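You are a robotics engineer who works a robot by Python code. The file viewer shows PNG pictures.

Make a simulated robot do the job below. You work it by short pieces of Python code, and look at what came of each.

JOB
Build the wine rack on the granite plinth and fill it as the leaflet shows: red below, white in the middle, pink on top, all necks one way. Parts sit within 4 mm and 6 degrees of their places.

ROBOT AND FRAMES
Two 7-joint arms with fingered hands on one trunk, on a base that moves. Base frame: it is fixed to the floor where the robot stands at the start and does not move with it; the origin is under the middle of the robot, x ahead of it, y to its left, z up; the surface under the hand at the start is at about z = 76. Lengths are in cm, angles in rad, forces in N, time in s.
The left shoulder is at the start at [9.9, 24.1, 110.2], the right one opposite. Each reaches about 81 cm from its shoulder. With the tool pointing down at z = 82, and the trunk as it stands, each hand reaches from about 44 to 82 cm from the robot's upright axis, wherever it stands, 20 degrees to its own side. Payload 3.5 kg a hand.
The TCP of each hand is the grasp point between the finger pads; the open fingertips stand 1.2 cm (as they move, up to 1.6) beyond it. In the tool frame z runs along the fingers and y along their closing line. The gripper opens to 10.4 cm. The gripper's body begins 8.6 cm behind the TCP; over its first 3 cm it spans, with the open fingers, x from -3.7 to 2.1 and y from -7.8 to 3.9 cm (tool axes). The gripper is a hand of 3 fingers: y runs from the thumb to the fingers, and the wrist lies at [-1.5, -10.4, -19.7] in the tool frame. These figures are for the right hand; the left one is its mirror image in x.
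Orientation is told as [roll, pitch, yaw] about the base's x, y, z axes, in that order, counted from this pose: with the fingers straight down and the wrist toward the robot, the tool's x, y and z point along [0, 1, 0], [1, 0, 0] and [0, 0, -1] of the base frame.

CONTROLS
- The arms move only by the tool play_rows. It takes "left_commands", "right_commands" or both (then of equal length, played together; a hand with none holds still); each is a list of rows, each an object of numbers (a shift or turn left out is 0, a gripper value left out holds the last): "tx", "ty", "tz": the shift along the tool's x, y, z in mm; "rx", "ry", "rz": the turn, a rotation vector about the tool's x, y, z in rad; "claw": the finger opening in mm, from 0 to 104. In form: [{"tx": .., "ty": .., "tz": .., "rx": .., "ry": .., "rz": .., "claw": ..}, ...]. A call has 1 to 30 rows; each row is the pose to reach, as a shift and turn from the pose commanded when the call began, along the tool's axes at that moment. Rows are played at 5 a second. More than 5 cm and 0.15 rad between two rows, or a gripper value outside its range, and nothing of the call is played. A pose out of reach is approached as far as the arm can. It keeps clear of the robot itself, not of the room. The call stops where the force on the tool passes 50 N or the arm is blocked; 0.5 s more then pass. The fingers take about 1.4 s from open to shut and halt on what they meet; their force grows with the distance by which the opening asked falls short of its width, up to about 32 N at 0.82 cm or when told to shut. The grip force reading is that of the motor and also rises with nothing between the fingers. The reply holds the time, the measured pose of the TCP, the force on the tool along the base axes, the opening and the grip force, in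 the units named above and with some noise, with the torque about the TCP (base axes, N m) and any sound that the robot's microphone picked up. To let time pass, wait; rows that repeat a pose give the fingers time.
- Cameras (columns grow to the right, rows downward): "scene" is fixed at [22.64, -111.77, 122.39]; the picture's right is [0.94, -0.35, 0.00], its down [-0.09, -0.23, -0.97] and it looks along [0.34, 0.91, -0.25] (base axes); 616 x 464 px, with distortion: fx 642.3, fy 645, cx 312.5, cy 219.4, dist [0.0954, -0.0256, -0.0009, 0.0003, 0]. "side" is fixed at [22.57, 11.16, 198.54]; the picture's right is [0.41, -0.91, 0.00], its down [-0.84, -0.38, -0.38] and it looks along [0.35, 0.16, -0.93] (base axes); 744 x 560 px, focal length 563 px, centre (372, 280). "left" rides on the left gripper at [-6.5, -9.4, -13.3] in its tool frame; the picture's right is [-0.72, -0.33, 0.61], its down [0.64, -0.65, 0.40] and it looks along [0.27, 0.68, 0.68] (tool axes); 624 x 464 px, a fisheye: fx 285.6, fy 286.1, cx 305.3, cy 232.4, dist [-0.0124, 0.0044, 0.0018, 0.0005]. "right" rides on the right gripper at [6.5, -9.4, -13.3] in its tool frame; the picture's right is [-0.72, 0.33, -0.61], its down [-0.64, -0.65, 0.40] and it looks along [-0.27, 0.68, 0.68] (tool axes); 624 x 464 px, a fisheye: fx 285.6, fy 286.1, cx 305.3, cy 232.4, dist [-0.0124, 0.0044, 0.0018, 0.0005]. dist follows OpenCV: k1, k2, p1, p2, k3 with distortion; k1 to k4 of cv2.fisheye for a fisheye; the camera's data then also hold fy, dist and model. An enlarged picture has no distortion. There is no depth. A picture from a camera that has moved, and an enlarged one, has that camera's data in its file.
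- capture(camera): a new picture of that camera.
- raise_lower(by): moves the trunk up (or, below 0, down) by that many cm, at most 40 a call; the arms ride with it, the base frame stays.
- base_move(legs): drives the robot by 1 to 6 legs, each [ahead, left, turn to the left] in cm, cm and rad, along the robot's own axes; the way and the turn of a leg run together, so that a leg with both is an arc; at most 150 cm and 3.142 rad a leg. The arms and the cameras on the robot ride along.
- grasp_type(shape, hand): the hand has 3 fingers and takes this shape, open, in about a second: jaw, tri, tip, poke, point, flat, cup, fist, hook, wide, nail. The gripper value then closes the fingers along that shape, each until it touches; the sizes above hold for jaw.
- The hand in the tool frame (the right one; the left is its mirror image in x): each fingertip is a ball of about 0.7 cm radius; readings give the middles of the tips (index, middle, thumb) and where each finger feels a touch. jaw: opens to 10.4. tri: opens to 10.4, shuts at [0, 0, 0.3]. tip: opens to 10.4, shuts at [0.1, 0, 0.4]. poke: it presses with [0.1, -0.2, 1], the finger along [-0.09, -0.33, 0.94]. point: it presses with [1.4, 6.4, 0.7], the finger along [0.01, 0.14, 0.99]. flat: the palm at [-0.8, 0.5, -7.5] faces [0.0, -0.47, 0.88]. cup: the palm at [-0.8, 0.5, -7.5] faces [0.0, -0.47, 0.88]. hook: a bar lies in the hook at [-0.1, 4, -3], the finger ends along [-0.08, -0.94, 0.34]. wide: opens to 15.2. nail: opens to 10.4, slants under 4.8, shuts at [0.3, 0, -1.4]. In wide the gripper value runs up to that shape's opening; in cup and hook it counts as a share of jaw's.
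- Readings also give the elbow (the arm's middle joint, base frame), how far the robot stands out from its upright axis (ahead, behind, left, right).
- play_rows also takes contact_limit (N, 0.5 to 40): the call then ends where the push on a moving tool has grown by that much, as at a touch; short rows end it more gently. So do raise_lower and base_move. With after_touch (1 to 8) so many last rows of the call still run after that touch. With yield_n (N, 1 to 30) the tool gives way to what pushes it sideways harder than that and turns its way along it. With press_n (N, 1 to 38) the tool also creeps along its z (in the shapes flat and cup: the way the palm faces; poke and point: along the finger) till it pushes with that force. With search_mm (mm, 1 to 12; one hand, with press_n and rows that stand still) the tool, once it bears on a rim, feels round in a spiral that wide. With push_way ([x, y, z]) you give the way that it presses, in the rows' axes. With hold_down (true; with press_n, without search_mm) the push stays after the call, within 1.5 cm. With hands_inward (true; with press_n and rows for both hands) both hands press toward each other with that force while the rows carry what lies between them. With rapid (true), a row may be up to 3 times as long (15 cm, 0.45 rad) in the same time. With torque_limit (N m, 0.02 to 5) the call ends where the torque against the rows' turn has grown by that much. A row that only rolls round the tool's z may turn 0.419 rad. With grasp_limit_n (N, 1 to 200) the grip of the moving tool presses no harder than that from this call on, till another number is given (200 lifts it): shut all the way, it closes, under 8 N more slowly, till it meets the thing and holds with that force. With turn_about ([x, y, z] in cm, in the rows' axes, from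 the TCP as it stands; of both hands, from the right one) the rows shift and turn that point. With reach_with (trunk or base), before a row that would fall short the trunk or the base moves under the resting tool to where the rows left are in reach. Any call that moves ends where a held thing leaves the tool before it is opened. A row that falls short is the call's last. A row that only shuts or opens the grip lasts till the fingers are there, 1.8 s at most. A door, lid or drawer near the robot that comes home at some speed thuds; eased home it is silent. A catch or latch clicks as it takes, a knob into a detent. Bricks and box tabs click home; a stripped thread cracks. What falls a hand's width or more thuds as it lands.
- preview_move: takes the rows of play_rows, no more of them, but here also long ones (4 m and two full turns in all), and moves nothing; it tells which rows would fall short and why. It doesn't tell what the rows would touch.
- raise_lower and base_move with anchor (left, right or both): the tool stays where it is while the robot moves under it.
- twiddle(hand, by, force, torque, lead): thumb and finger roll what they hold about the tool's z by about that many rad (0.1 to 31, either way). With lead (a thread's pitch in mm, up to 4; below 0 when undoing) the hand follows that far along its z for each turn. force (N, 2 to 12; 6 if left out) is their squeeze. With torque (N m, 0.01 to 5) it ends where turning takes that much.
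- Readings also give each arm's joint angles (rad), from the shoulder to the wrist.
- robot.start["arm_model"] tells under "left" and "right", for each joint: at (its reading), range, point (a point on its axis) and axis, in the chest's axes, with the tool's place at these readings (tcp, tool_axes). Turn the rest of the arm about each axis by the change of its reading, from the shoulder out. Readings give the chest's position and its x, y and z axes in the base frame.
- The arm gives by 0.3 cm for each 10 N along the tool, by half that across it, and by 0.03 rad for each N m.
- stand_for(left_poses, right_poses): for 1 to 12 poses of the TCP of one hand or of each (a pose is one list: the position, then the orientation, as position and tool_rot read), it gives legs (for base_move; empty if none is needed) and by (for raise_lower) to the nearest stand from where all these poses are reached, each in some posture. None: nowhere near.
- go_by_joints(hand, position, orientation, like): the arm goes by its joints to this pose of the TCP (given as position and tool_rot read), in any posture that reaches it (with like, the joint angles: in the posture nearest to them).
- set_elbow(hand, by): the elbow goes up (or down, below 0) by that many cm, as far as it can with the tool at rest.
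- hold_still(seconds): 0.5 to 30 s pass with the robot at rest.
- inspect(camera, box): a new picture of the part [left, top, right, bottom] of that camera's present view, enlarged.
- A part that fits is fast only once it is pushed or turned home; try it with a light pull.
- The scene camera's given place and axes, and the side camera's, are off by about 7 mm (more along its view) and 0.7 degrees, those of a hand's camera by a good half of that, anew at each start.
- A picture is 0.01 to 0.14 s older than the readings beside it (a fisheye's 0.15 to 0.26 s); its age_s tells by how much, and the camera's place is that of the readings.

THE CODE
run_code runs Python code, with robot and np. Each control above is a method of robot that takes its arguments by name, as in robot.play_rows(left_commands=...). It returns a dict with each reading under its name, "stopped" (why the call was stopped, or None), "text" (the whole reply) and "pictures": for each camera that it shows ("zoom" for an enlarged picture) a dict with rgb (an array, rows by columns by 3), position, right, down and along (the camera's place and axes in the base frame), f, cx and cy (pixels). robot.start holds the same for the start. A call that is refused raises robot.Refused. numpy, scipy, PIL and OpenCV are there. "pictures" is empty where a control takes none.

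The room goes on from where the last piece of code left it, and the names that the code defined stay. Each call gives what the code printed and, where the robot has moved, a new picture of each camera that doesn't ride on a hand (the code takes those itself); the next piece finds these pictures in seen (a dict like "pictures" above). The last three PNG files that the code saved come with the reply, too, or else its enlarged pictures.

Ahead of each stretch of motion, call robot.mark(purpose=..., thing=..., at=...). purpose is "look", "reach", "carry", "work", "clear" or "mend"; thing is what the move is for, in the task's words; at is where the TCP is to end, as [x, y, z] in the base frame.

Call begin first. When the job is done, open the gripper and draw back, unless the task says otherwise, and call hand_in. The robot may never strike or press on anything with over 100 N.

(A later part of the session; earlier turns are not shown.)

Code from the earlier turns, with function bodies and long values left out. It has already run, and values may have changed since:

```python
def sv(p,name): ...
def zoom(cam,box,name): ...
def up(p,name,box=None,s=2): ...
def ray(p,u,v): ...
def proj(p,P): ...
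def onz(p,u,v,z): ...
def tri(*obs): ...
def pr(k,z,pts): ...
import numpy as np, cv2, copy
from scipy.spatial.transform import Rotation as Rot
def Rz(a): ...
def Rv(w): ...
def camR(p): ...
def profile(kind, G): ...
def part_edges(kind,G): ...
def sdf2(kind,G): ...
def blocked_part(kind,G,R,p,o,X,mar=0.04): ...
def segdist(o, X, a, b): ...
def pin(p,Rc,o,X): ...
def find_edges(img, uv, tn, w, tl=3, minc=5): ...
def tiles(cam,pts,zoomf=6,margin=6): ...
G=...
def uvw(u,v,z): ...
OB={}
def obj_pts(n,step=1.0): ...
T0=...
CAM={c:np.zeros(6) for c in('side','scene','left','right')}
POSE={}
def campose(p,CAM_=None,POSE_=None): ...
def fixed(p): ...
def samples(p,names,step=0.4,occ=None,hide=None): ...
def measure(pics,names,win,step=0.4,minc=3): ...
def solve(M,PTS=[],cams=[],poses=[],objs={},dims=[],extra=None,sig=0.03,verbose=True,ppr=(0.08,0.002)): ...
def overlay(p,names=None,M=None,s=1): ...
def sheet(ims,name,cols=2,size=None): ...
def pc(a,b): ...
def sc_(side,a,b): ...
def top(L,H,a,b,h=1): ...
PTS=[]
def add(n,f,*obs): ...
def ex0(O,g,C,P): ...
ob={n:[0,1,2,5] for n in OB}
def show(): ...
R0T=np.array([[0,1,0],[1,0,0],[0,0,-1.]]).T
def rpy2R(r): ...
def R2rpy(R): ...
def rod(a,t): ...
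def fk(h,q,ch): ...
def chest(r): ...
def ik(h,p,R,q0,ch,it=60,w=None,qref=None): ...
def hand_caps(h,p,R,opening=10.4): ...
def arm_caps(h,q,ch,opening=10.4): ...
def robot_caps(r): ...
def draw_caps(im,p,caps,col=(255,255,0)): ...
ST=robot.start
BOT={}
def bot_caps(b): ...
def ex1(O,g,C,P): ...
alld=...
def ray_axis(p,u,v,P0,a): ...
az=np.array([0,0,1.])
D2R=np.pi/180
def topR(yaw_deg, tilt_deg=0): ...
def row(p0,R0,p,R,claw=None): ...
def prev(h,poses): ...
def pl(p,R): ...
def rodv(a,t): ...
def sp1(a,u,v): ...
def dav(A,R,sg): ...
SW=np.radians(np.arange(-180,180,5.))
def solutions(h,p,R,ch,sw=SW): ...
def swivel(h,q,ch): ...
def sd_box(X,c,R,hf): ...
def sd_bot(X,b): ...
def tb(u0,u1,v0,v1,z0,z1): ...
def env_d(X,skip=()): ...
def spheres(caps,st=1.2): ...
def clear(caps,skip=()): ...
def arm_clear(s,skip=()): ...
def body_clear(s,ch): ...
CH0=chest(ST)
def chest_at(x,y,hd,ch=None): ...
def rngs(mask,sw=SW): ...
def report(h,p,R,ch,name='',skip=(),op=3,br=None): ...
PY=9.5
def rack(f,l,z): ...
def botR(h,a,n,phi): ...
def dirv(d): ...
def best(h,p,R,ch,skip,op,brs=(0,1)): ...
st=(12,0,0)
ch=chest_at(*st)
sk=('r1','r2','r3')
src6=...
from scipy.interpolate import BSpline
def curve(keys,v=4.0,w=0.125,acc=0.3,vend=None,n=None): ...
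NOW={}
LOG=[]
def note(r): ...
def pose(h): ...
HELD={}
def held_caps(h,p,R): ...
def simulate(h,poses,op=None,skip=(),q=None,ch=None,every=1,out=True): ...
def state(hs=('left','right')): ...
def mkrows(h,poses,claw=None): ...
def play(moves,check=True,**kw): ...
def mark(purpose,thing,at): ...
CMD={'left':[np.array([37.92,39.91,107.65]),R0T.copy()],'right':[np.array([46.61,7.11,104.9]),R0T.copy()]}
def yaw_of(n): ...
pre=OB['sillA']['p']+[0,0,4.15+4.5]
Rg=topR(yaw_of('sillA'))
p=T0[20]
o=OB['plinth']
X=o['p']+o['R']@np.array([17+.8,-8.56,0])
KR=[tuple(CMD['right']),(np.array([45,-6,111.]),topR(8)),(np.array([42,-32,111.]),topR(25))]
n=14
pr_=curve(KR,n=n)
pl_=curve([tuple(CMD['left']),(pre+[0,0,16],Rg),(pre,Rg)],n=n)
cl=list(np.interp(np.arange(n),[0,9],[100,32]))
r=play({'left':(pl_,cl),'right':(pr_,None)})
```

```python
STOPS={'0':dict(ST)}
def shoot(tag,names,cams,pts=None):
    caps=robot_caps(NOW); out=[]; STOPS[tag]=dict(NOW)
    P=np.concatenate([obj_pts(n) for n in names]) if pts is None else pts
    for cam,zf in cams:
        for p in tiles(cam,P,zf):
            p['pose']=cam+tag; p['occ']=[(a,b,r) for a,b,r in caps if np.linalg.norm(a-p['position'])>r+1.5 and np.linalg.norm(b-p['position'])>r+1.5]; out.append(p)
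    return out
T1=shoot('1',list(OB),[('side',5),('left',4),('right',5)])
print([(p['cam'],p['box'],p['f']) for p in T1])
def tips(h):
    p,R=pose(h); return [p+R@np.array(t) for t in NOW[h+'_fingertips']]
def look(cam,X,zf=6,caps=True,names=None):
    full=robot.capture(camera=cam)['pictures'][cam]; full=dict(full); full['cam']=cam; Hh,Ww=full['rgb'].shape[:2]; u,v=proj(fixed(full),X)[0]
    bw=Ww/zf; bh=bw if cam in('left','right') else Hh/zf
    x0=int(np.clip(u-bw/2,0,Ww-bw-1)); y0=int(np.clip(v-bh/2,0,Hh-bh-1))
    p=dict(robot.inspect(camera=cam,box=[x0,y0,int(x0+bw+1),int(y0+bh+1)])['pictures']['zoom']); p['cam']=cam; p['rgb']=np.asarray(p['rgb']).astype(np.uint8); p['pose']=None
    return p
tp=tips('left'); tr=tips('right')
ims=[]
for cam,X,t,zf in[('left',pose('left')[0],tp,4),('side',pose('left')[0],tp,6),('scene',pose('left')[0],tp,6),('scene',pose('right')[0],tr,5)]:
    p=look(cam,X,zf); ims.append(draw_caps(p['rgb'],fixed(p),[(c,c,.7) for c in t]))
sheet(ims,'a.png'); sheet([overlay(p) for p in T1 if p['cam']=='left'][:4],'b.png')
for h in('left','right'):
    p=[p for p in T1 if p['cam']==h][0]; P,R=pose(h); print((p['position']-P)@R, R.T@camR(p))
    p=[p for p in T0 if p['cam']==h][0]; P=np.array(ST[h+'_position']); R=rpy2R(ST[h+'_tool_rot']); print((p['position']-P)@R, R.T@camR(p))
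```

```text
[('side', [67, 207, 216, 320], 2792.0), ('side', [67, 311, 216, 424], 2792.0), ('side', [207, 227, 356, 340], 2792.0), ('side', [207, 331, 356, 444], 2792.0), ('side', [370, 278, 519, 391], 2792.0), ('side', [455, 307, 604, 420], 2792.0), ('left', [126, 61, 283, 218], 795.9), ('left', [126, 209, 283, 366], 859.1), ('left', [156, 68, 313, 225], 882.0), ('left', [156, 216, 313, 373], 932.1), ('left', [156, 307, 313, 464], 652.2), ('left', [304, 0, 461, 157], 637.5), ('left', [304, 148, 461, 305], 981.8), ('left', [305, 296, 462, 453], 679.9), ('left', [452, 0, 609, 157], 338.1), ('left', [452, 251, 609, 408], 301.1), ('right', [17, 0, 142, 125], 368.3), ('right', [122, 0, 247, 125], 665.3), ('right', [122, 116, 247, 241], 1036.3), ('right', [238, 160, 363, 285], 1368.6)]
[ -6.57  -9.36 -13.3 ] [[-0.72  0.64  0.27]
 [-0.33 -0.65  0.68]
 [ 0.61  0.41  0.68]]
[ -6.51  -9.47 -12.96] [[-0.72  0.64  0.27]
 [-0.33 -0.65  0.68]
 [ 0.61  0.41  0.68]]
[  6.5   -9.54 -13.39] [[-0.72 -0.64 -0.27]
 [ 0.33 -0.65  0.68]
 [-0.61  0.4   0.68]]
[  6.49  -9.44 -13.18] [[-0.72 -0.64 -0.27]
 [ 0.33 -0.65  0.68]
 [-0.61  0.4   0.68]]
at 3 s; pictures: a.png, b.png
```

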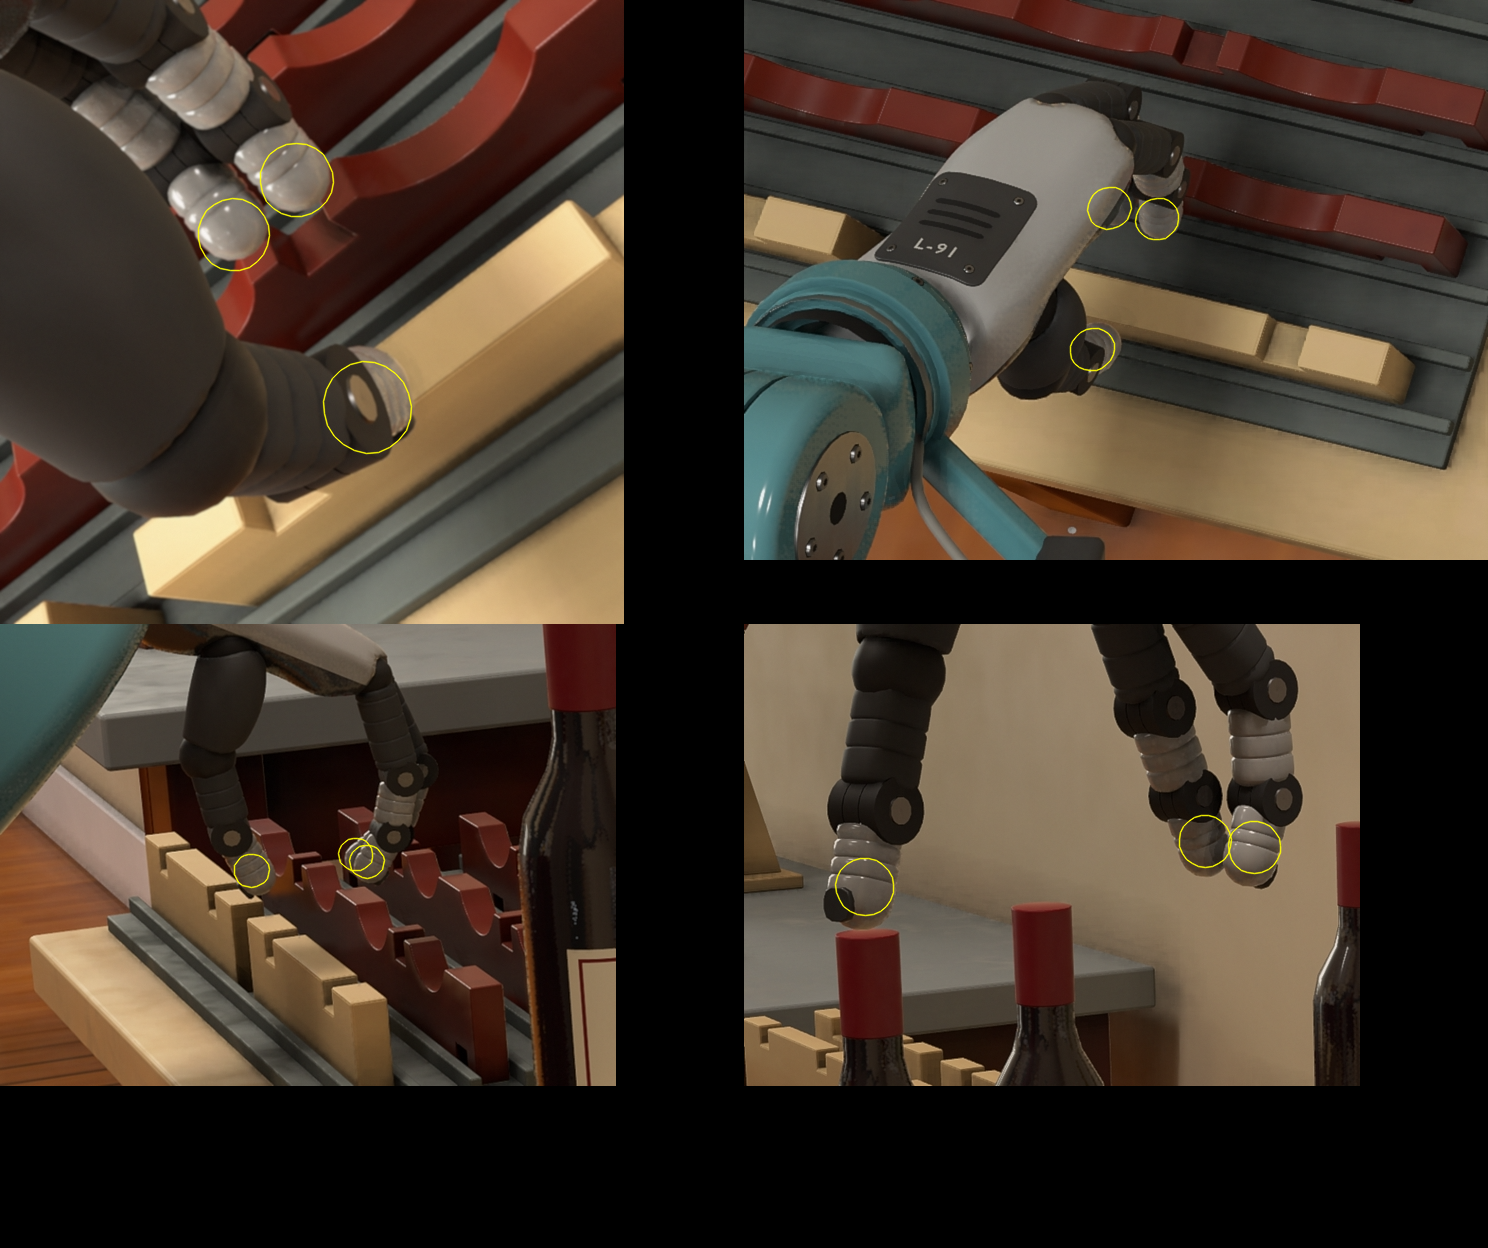

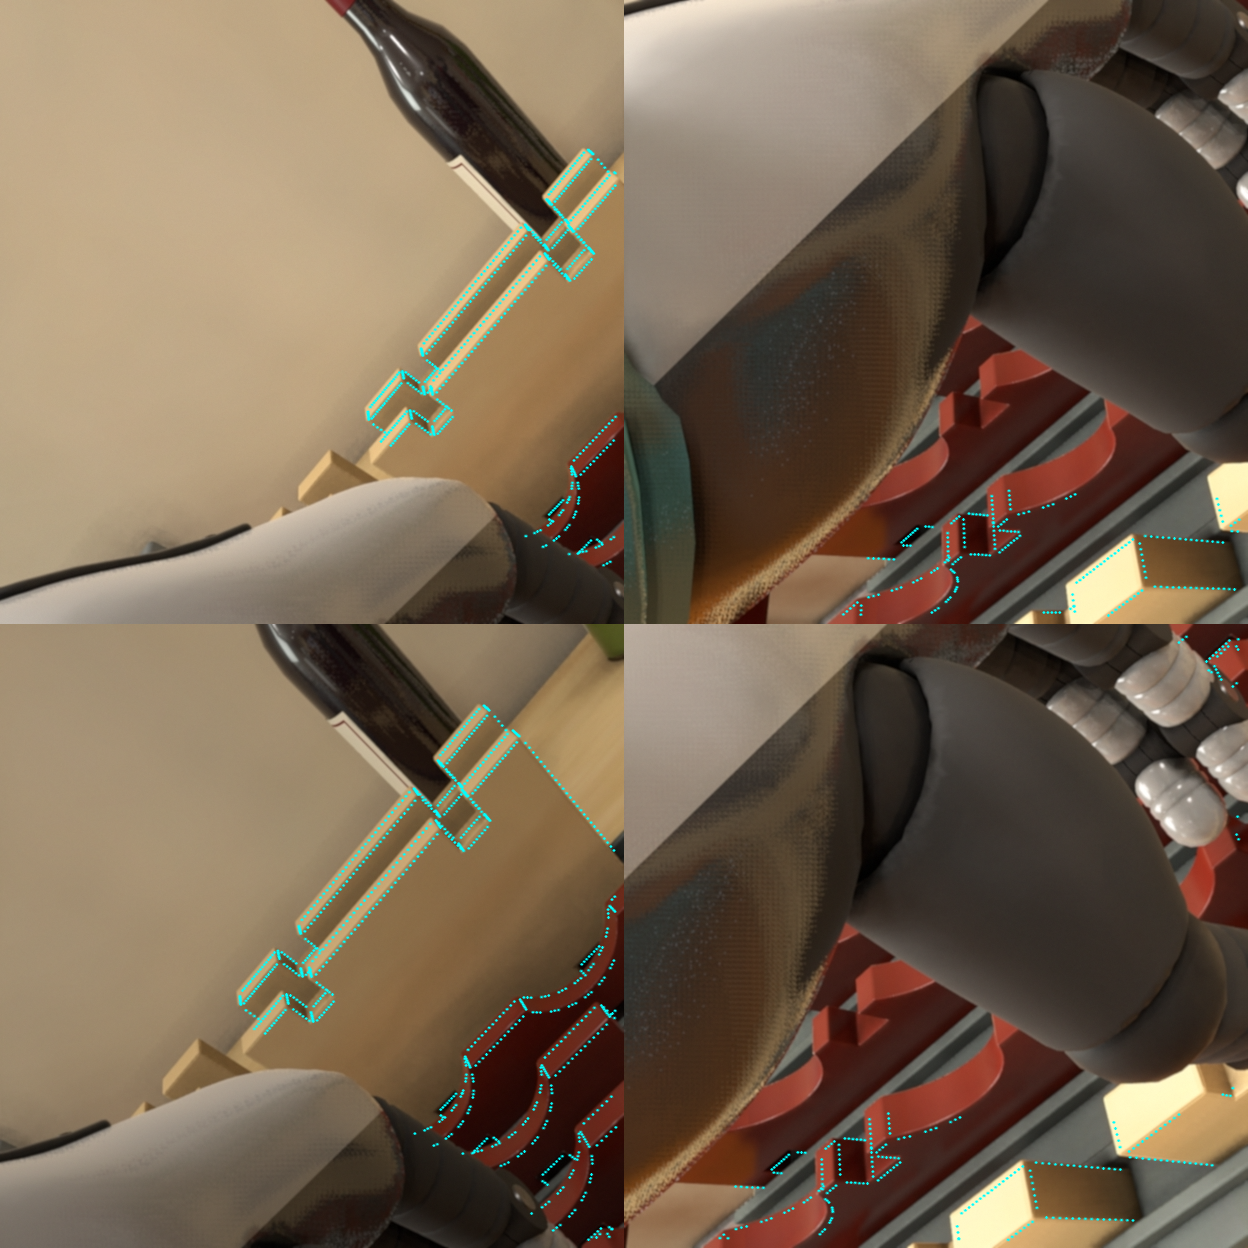

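```python
MOUNT={}
for h in('left','right'):
    Rs=[]
    for T,r in((T0,STOPS['0']),(T1,STOPS['1'])):
        p=[p for p in T if p['cam']==h][0]; Rs.append(rpy2R(r[h+'_tool_rot']).T@camR(p))
    print(np.degrees(Rot.from_matrix(Rs[0].T@Rs[1]).as_rotvec()))
    MOUNT[h]=(np.array([6.5 if h=='right' else -6.5,-9.4,-13.3]),Rot.from_matrix(Rs).mean().as_matrix())
def est(h,r,pic=None):
    """best guess of the TCP from the reading, the joints and the camera's place"""
    P=[np.array(r[h+'_position'],float)]; R=[rpy2R(r[h+'_tool_rot'])]; t,Rt,*_=fk(h,r[h+'_joint angles'],chest(r)); P.append(t); R.append(Rt); w=[1,1.5]
    if pic is not None:
        Rc=camR(pic.get('raw',pic))@MOUNT[h][1].T; R.append(Rc); P.append(pic.get('raw',pic)['position']-Rc@MOUNT[h][0]); w.append(1)
    return np.average(P,axis=0,weights=w),Rot.from_matrix(R).mean().as_matrix()
TCPS={}
def rebase(T,tag):
    for p in T:
        h=p['cam']
        if h in MOUNT:
            p.setdefault('raw',{k:p[k] for k in('position','right','down','along')})
            t,R=est(h,STOPS[tag],p); TCPS[h+tag]=(t,R); Rc=R@MOUNT[h][1]
            p.update(position=t+R@MOUNT[h][0],right=Rc[:,0],down=Rc[:,1],along=Rc[:,2],_R=Rc)
def tcp_seen(h,tag):
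    t,R=TCPS[h+tag]; e=POSE.get(h+tag,np.zeros(6)); o=t+R@MOUNT[h][0]+e[:3]; R2=Rv(e[3:])@R; return o-R2@MOUNT[h][0],R2
rebase(T0,'0'); rebase(T1,'1')
ALLP=['left0','right0','left1','right1']
for k in ALLP: POSE[k]=np.zeros(6)
for win in(0.4,0.25):
    M=measure([p for p in T0+T1 if p['cam'] in MOUNT],list(OB),win,step=0.6); solve(M,poses=ALLP,ppr=(.3,.01))
for win in(0.2,0.12):
    M=measure(T0+T1,list(OB),win,step=0.6)
    sd=solve(M,[q for q in PTS if q[2](G)[2]<0.5 and q[1]!='plinth'],cams=list(CAM),poses=ALLP,objs=ob,dims=alld,extra=ex1,ppr=(.06,.0012))
show(); 
for k in ALLP: print(k,POSE[k][:3],np.degrees(POSE[k][3:]))
print({k[1:]:round(v,3) for k,v in sd.items() if k[1] in('plinth','sillA')})
t,R=tcp_seen('left','1'); print(t,np.degrees(R2rpy(R)),CMD['left'][0])
ims=[]
for cam,X,tt,zf in[('left',pose('left')[0],'left',6),('side',pose('left')[0],'left',6),('scene',pose('left')[0],'left',6),('scene',pose('right')[0],'right',6)]:
    p=look(cam,X,zf); t,R=tcp_seen(tt,'1')
    if cam=='left': rebase([p],'1'); p['pose']='left1'
    ims.append(draw_caps(p['rgb'],fixed(p),[(t+R@np.array(c),t+R@np.array(c),.7) for c in NOW[tt+'_fingertips']]))
sheet(ims,'a.png')
```

```text
[ 0.04 -0.13  0.1 ]
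[-0.02 -0.18  0.04]
   {'left0': (1644, 0.019), 'right0': (344, 0.02), 'left1': (922, 0.028), 'right1': (976, 0.031)}
   {'left0': (1624, 0.017), 'right0': (345, 0.017), 'left1': (942, 0.026), 'right1': (976, 0.028)}
   {'side0': (1139, 0.017), 'scene0': (807, 0.017), 'left0': (1616, 0.02), 'right0': (347, 0.015), 'side1': (1492, 0.018), 'left1': (941, 0.022), 'right1': (976, 0.024)}
   {'side0': (1138, 0.017), 'scene0': (794, 0.017), 'left0': (1574, 0.019), 'right0': (347, 0.015), 'side1': (1484, 0.019), 'left1': (910, 0.022), 'right1': (970, 0.024)}
{'t': 1.388, 'nw': 1.549, 'pitch': 8.535, 'Lp': 17.049, 'Hs': 4.169, 'ds': 1.266, 'Hp': 9.762, 'dpb': 1.206, 'dpt': 1.257, 'rs': 4.819, 'L4': 38.052, 'L3': 28.548, 'L2': 17.973, 'Hr': 4.142, 'drb': 1.227, 'drt': 1.162, 'ss': 17.063, 'cw': 5.151, 'cd': 1.497, 'PL': 40.076, 'PW': 19.99, 'sw': 1.683, 'sl': 17.21}
side [ 0.16 -0.23  1.18] [ 0.04 -0.06 -0.07]
scene [ 0.38  1.08 -0.81] [ 0.37 -0.26  0.69]
left [-0.32  0.04 -0.35] [ 0.21 -0.17  0.03]
right [ 0.14 -0.09 -0.15] [-0.26 -0.37 -0.03]
sillB [25.48 73.04 76.47] [  0.     0.   101.22]
sillA [29.36 53.34 76.47] [  0.     0.   101.28]
long1 [32.06 64.12 76.48] [  0.     0.   101.13]
long2 [36.69 65.02 76.48] [  0.     0.   101.14]
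mid1 [41.32 65.93 76.47] [  0.     0.   101.12]
mid2 [45.94 66.84 76.48] [  0.     0.   101.09]
shortB [48.64 77.59 76.47] [  0.     0.   101.15]
shortA [52.51 57.9  76.47] [  0.     0.   101.11]
panB1 [53.25 78.51 76.47] [  0.     0.   101.22]
panA1 [57.13 58.8  76.48] [  0.     0.   101.15]
panB2 [57.88 79.42 76.47] [  0.     0.   101.12]
panA2 [61.75 59.71 76.47] [  0.     0.   101.08]
plinth [62.88  4.11 78.  ] [ 0.    0.   99.49]
left0 [-0.    0.01  0.01] [ 0.02 -0.04  0.01]
right0 [-0.   -0.02  0.  ] [-0.05 -0.02  0.03]
left1 [ 0.  0. -0.] [-0.02  0.02 -0.02]
right1 [-0.    0.02  0.  ] [ 0.04  0.07 -0.03]
{('sillA', 0): np.float64(0.172), ('sillA', 1): np.float64(0.19), ('sillA', 2): np.float64(0.191), ('sillA', 5): np.float64(0.002), ('plinth', 0): np.float64(0.136), ('plinth', 1): np.float64(0.147), ('plinth', 2): np.float64(0.188), ('plinth', 5): np.float64(0.002)}
[29.4  53.21 85.09] [ 0.   -0.13 11.03] [29.28 53.17 85.22]
at 3 s; pictures: a.png
```

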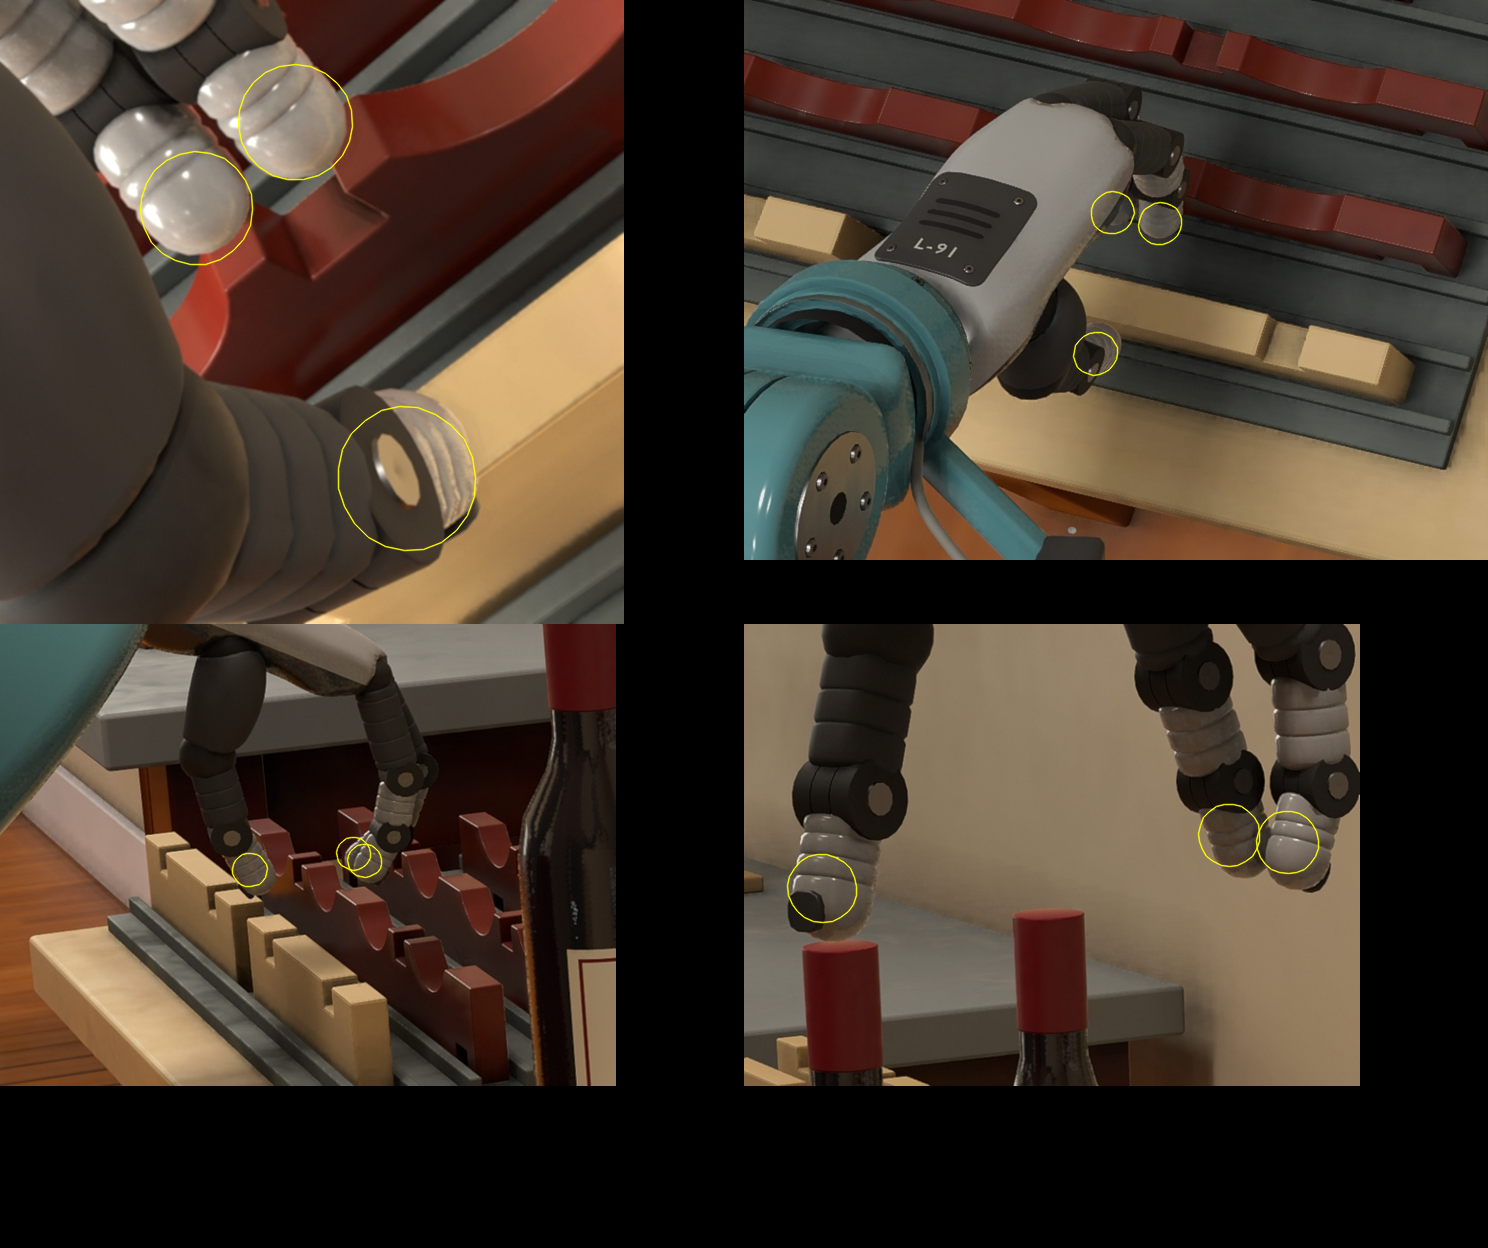

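```python
CMD['left']=list(tcp_seen('left','1')); CMD['right']=list(tcp_seen('right','1'))
gp=OB['sillA']['p']+[-0.05,0,G['Hs']-1.0]; Rg=topR(yaw_of('sillA'))
ps=curve([tuple(CMD['left']),(gp,Rg)],v=2.0)
mark('reach','first sill of the wine rack',gp)
r=play({'left':(ps+[ps[-1]],[32]*len(ps)+[0])})
print(len(ps),r['text']); state(['left'])
ims=[]
for cam,zf in[('left',4),('side',6),('scene',6)]:
    p=look(cam,gp,zf); ims.append(overlay(p,['sillA']))
sheet(ims,'a.png')
```

```text
7 clock: 6.3
left_position: [29.26, 53.37, 79.64]
left_tool_rot: [0.0, 0.003, 0.201]
left_contact_force: [0.3, 0.1, -0.7]
left_moment: [0.02, -0.02, 0.01]
left_grip_width: 1.03
left_grip_force: 32.4
left_shape: jaw
left_fingertips: [[-0.55, 0.86, 0.41], [1.12, 0.97, 0.41], [0.01, -1.64, 0.29]]
left_touch: [[-0.53, 0.37, 0.4], [1.15, 0.45, 0.44], [-0.01, -1.09, 0.33]]
left_joint angles: [-0.396, 0.482, 1.056, 2.183, 1.018, -1.407, -0.197]
left_elbow: [-3.8, 40.36, 88.51]
right_position: [42.13, -31.98, 110.89]
right_tool_rot: [-0.001, -0.001, 0.434]
right_contact_force: [0.4, 0.6, -0.1]
right_moment: [0.01, -0.03, -0.01]
right_grip_width: 10.37
right_grip_force: 0.1
right_shape: jaw
right_fingertips: [[0.65, 5.76, 0.31], [-1.13, 5.94, 0.35], [0.03, -5.89, 0.17]]
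right_joint angles: [1.997, 1.382, -1.0, 2.101, -1.347, 1.593, -2.775]
right_elbow: [17.74, -53.38, 113.48]
left joints allow a turn about the tool's z of: [3.316, -4.712]
trunk travel left (down, up): [-20.0, 55.4]
robot x, y, heading: [0.15, 0.03, 0.0]
stands out: [49.7, 24.0, 58.1, 60.1]
chest position: [7.9, -0.0, 110.71]
chest axes: [[0.9752, 0.0, -0.2213], [0.0, 1.0, 0.0], [0.2213, 0.0, 0.9752]]
left pos [29.26 53.37 79.64] rpy [ 0.    0.17 11.52] | cmd err [-0.05  0.03 -0.  ] [-0.03  0.17  0.24] | fk-pos [-0.06 -0.01  0.13] 
   F [0.3, 0.1, -0.7] M [0.02, -0.02, 0.01] grip 1.03 32.4 q [-0.396, 0.482, 1.056, 2.183, 1.018, -1.407, -0.197] sw 47
t 6.3 chest [7.9, -0.0, 110.71] lean 12.8 base [0.15, 0.03, 0.0] stopped: None
at 6 s; pictures: scene, side, a.png
```

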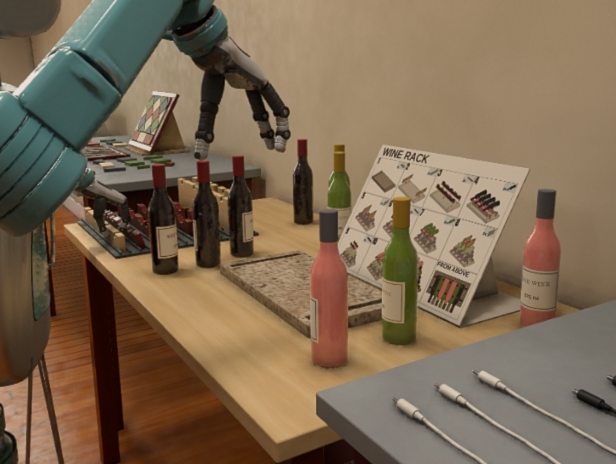

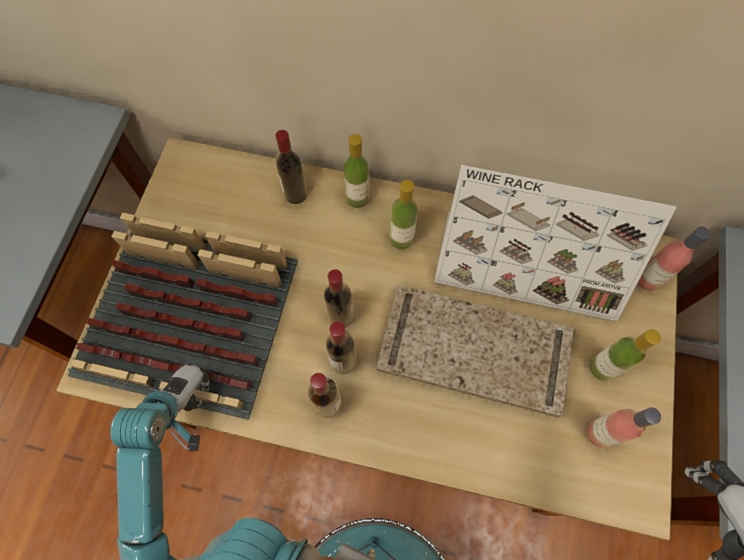

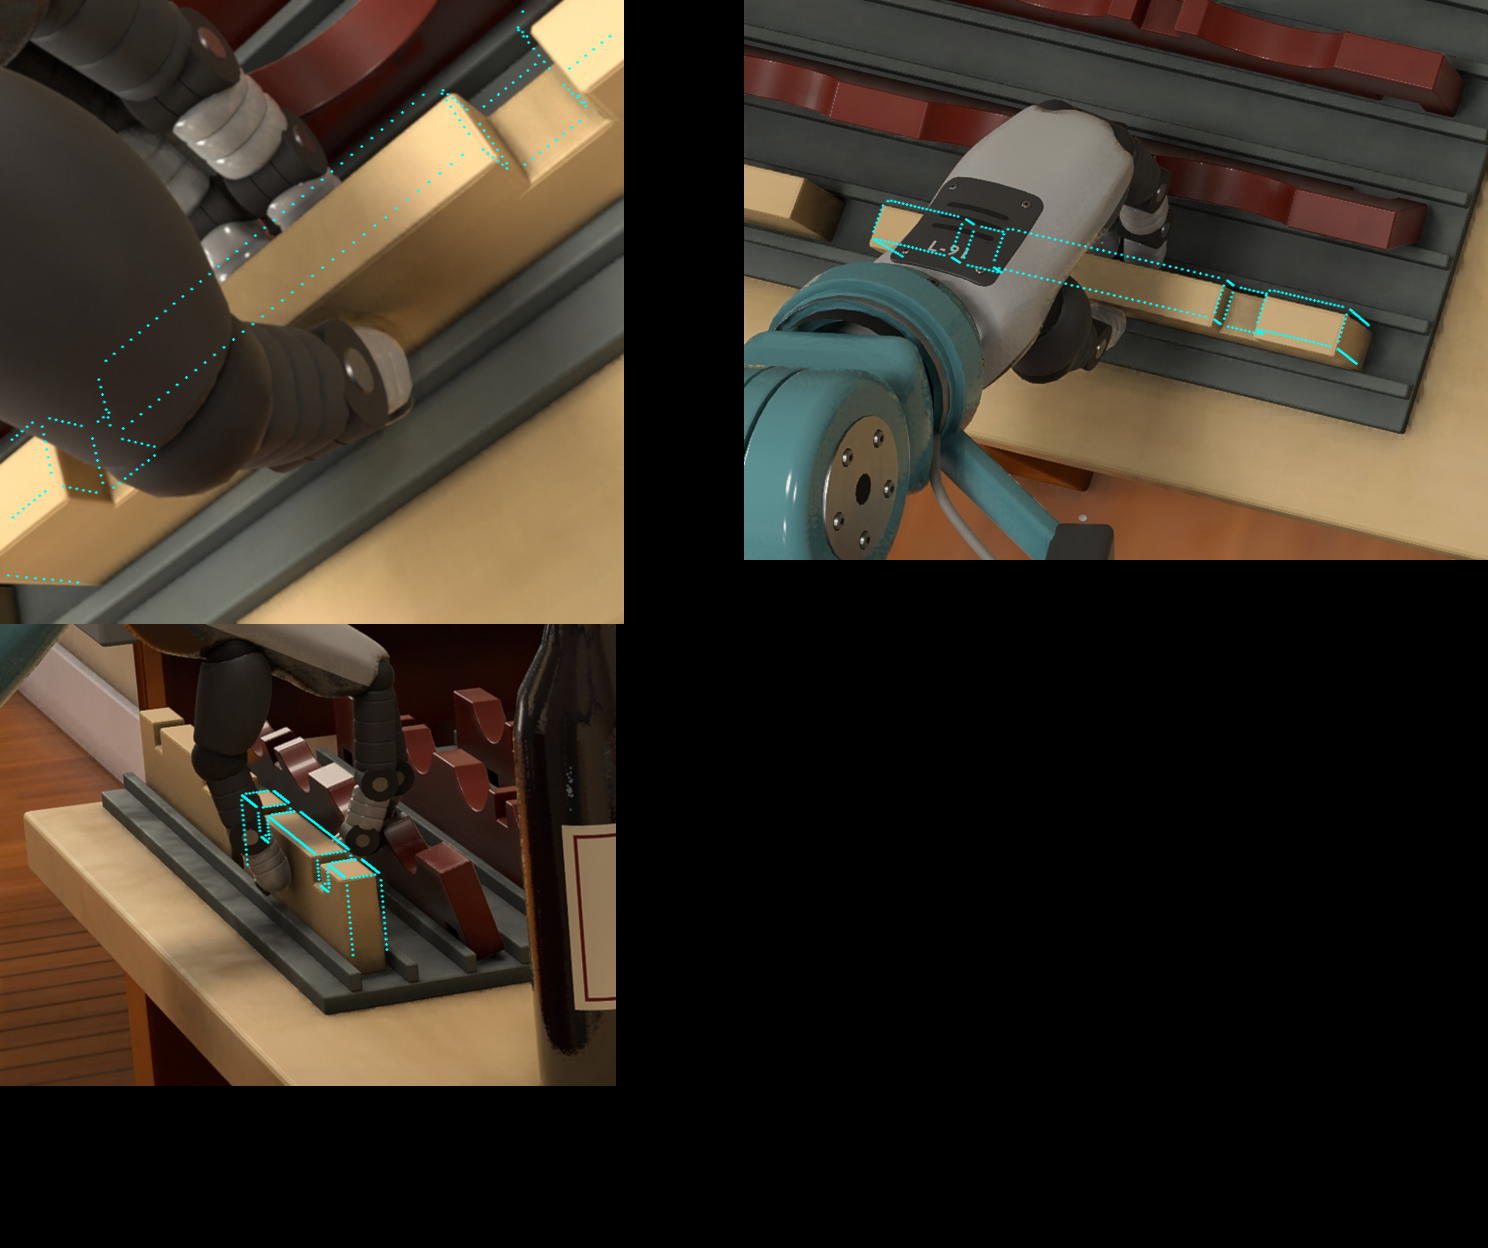

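```python
T2=shoot('2',['sillA','long1'],[('side',6),('scene',6),('left',4)]); rebase(T2,'2')
print(len(T2))
o=OB['long1']; R_before=o['R'].copy(); p_before=o['p'].copy(); th=-23*D2R
piv=o['p']+o['R']@np.array([0,.7,0]); o['R']=o['R']@Rv([th,0,0]); o['p']=piv-o['R']@np.array([0,.7,0])
OB['sillA']['p']=OB['sillA']['p']-0.25*dirv(11)
POSE['left2']=np.zeros(6)
for win in(.5,.3,.15,.12):
    M=measure(T2,['sillA','long1','long2','sillB','mid1'],win); solve(M,poses=['left2'],objs={'sillA':range(6),'long1':range(6)},ppr=(.05,.001))
def eul(n): return np.degrees(Rot.from_matrix(OB[n]['R']).as_euler('xyz'))
for n in('sillA','long1'): print(n,OB[n]['p'],eul(n))
print(p_before)
sheet([overlay(p) for p in T2 if p['cam']!='left'][:4],'a.png'); 
p=look('scene',OB['long1']['p']+[2,-12,2],6); up(p,'b.png',(100,50,500,400),3)
```

```text
8
   {'side2': (323, 0.027), 'scene2': (206, 0.022), 'left2': (324, 0.018)}
   {'side2': (395, 0.027), 'scene2': (215, 0.019), 'left2': (311, 0.017)}
   {'side2': (400, 0.027), 'scene2': (210, 0.016), 'left2': (313, 0.016)}
   {'side2': (400, 0.027), 'scene2': (209, 0.016), 'left2': (316, 0.016)}
sillA [29.33 53.33 76.5 ] [ -3.32  -0.08 101.26]
long1 [32.11 64.   76.66] [-15.69  -0.03 101.18]
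[32.06 64.12 76.48]
at 6 s; pictures: a.png, b.png
```

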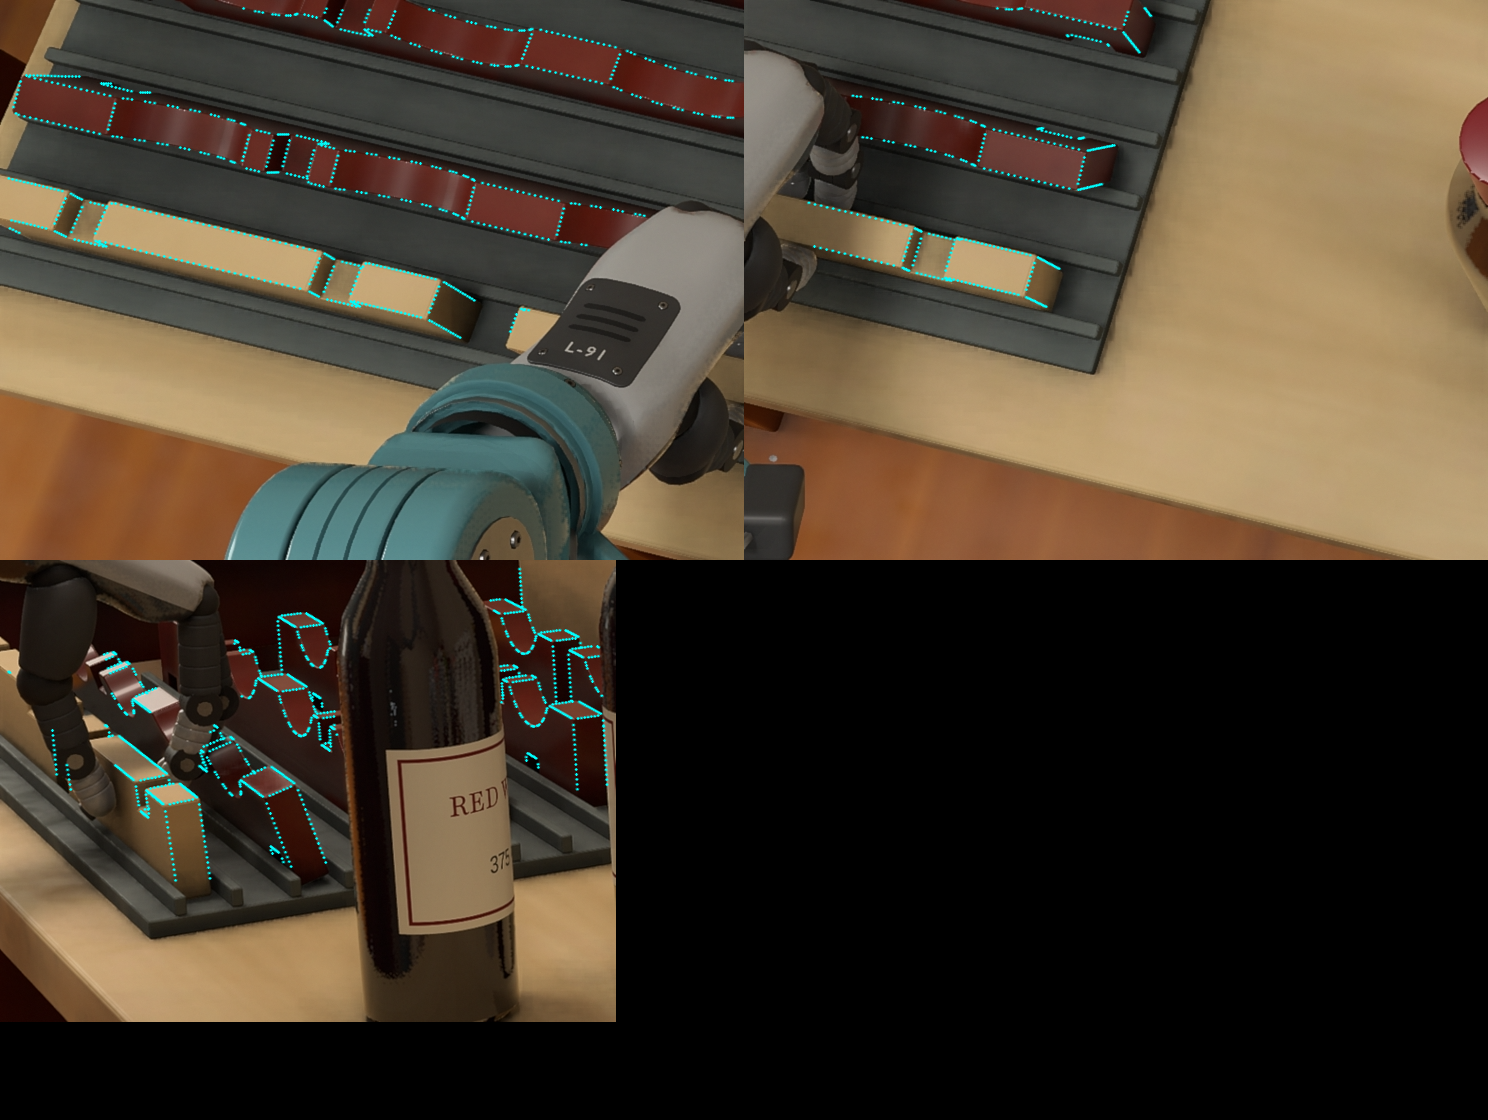

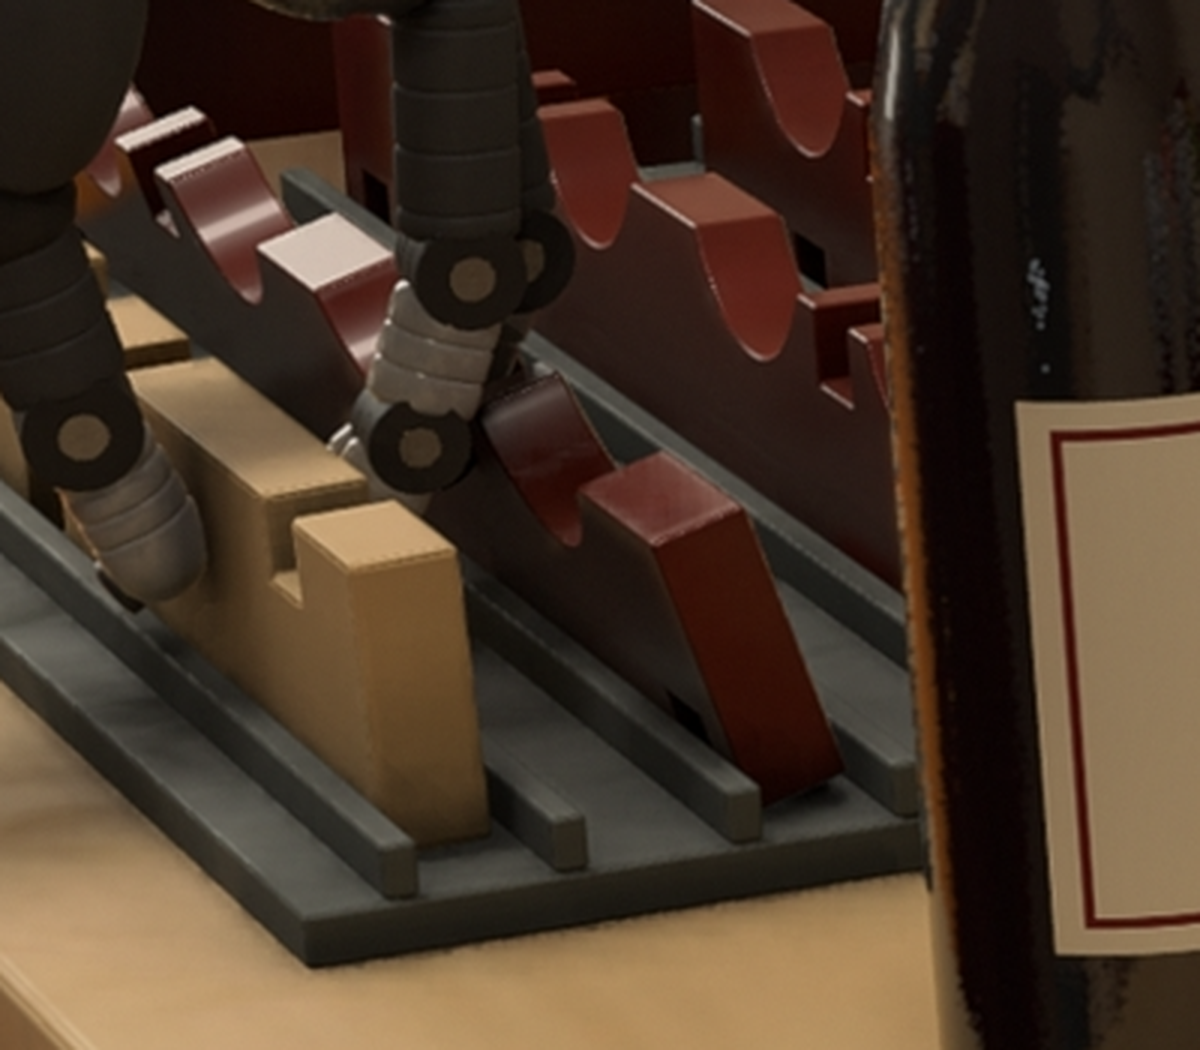

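```python
def hold(h,n,tag):
    t,R=tcp_seen(h,tag); HELD[h]=(n,(OB[n]['p']-t)@R,R.T@OB[n]['R']); print('in hand',HELD[h][1],np.degrees(Rot.from_matrix(HELD[h][2]@np.diag([1,-1,-1])).as_rotvec()))
hold('left','sillA','2')
def tcp_for(h,p,R):
    n,q,Q=HELD[h]; Rt=R@Q.T; return np.array(p)-Rt@q,Rt
def posture(h,p,R,sw,br=0,ch=None):
    s=solutions(h,np.array(p,float),R,ch or chest(NOW),np.radians([sw])); return None if s is None else s['q'][br,0]
def jointpath(h,q1,q0=None,ch=None,n=12,skip=(),op=None,out=True):
    q0=np.array(NOW[h+'_joint angles'] if q0 is None else q0,float); ch=ch or chest(NOW); worst=99
    if h in HELD: skip=tuple(skip)+(HELD[h][0],)
    for u in np.linspace(0,1,n+1):
        q=q0+(q1-q0)*u; t,R,*_=fk(h,q,ch); caps=arm_caps(h,q,ch,op or NOW[h+'_grip_width']); hc=held_caps(h,t,R)
        c=[clear(caps[:5],skip),clear(caps[5:],skip)]+([clear(hc,skip)] if hc else []); worst=min([worst]+[v[0] for v in c])
        if out: print('%.2f'%u,np.round(t,1),np.round(np.degrees(R2rpy(R))),'sw %d'%swivel(h,q,ch),c)
    return worst
slotL=(rack(0,G['ss'],-1.2),Rz((PY+180)*D2R))
tp,tR=tcp_for('left',*slotL); print(tp,np.degrees(R2rpy(tR)))
for z in(80,90,100,107):
    for sw in(110,120,130,140):
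        p=np.r_[tp[:2],z]; s=solutions('left',p,tR,CH0,np.radians([sw])); print(z,sw,s['q'][0,0],'mar %.2f'%s['mar'][0,0],'clear %.1f'%arm_clear(s)[0],s['E'][0],'d %.1f'%s['d'])
up1=curve([tuple(CMD['left']),(CMD['left'][0]+[0,0,27],CMD['left'][1])])
q=simulate('left',up1,every=4)
jointpath('left',posture('left',np.r_[tp[:2],104],tR,125),q)
```

```text
in hand [-0.04  0.07  3.18] [-3.49  0.05  0.26]
[60.   21.05 79.98] [-0.04  3.49 99.76]
80 110 [ 1.8   0.24 -1.97  1.08  1.45 -1.72  2.58] mar 0.29 clear 3.4 [ 39.76  28.77 109.25] d 52.7
80 120 [ 1.88  0.2  -2.14  1.08  1.6  -1.62  2.58] mar 0.38 clear 5.1 [ 39.9   27.78 111.18] d 52.7
80 130 [ 1.95  0.15 -2.3   1.08  1.74 -1.53  2.58] mar 0.26 clear 6.7 [ 39.93  26.49 112.93] d 52.7
80 140 [ 2.01  0.09 -2.46  1.08  1.89 -1.44  2.55] mar 0.11 clear 8.2 [ 39.84  24.93 114.44] d 52.7
90 110 [ 1.98  0.28 -1.92  1.16  1.54 -1.87  2.54] mar 0.14 clear 8.8 [ 39.23  29.82 114.89] d 51.7
90 120 [ 2.07  0.24 -2.09  1.16  1.68 -1.77  2.54] mar 0.24 clear 10.6 [ 38.99  28.86 117.01] d 51.7
90 130 [ 2.15  0.19 -2.26  1.16  1.82 -1.67  2.52] mar 0.31 clear 12.2 [ 38.67  27.55 118.93] d 51.7
90 140 [ 2.21  0.13 -2.42  1.16  1.96 -1.57  2.49] mar 0.15 clear 13.6 [ 38.27  25.95 120.58] d 51.7
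100 110 [ 2.14  0.26 -1.88  1.08  1.6  -2.01  2.43] mar -0.01 clear 12.8 [ 38.18  29.13 119.72] d 52.7
100 120 [ 2.23  0.23 -2.05  1.08  1.74 -1.92  2.42] mar 0.09 clear 14.4 [ 37.6   28.33 121.65] d 52.7
100 130 [ 2.3   0.18 -2.21  1.08  1.88 -1.83  2.39] mar 0.18 clear 15.7 [ 36.97  27.2  123.4 ] d 52.7
100 140 [ 2.37  0.12 -2.38  1.08  2.02 -1.74  2.36] mar 0.19 clear 16.9 [ 36.32  25.78 124.9 ] d 52.7
107 110 [ 2.24  0.2  -1.84  0.93  1.59 -2.12  2.29] mar -0.11 clear 15.1 [ 37.35  27.33 122.55] d 54.5
107 120 [ 2.31  0.17 -2.01  0.93  1.74 -2.04  2.28] mar -0.03 clear 16.2 [ 36.66  26.71 124.11] d 54.5
107 130 [ 2.38  0.14 -2.18  0.93  1.89 -1.96  2.26] mar 0.05 clear 17.3 [ 35.97  25.81 125.52] d 54.5
107 140 [ 2.44  0.09 -2.34  0.93  2.03 -1.89  2.23] mar 0.12 clear 18.2 [ 35.27  24.67 126.73] d 54.5
1 [29.3 53.3 80.3] sw 47 [-0.39  0.49  1.06  2.19  1.03 -1.42 -0.19] arm (18.6, 'sillB') hand (0.5, 'long1') ('held', (-0.2, 'tray')) 
5 [29.3 53.3 92.6] sw 42 [-0.37  0.75  1.33  2.26  1.26 -1.71  0.02] arm (22.8, 'table') hand (11.0, 'long1') ('held', (9.4, 'long1')) 
9 [ 29.3  53.3 104.9] sw 35 [-0.32  1.1   1.56  2.12  1.47 -1.96  0.2 ] arm (23.7, 'table') hand (23.0, 'long1') ('held', (16.7, 'r1')) 
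11 [ 29.3  53.3 106.6] sw 35 [-0.36  1.15  1.62  2.09  1.51 -1.97  0.22] arm (23.8, 'r1') hand (24.2, 'r1') ('held', (17.0, 'r1')) 
0.00 [ 29.3  53.3 106.6] [ 0. -0. 11.] sw 35 [(23.8, 'r1'), (24.2, 'r1'), (17.0, 'r1')]
0.08 [ 31.8  51.2 101.9] [-17.   8.  15.] sw 35 [(20.9, 'table'), (19.4, 'long1'), (13.3, 'r1')]
0.17 [35.2 47.5 98. ] [-33.  17.  14.] sw 34 [(16.9, 'table'), (15.1, 'long1'), (9.1, 'r1')]
0.25 [39.2 42.2 95.5] [-46.  28.   9.] sw 33 [(13.2, 'table'), (10.3, 'r1'), (5.3, 'r1')]
0.33 [43.  35.7 94.4] [-56.  38.   1.] sw 32 [(10.6, 'tray'), (3.9, 'r2'), (-0.0, 'r2')]
0.42 [46.  28.6 94.3] [-62.  48.  -7.] sw 33 [(9.3, 'tray'), (-1.9, 'r2'), (-0.8, 'r1')]
0.50 [48.  21.6 94.9] [-61.  58. -11.] sw 37 [(4.3, 'r3'), (-0.7, 'r2'), (1.2, 'r1')]
0.58 [48.9 15.5 95.2] [-46.  67.   0.] sw 44 [(1.6, 'r2'), (3.1, 'r2'), (5.9, 'r1')]
0.67 [49.5 11.3 95.1] [-8. 68. 36.] sw 55 [(0.5, 'r1'), (8.4, 'r2'), (10.0, 'r1')]
0.75 [50.6  9.6 94.6] [17. 56. 64.] sw 69 [(0.6, 'r1'), (11.5, 'r2'), (12.7, 'r1')]
0.83 [52.9 10.8 95. ] [22. 38. 76.] sw 86 [(5.2, 'r1'), (12.0, 'r2'), (12.1, 'plinth')]
0.92 [56.4 14.8 97.6] [15. 19. 86.] sw 105 [(10.9, 'r1'), (10.4, 'r2'), (11.7, 'r2')]
1.00 [ 60.  21. 104.] [ -0.   3. 100.] sw 124 [(16.1, 'r1'), (9.9, 'r3'), (8.8, 'r2')]
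at 6 s; pictures: none, as the robot has not moved
```

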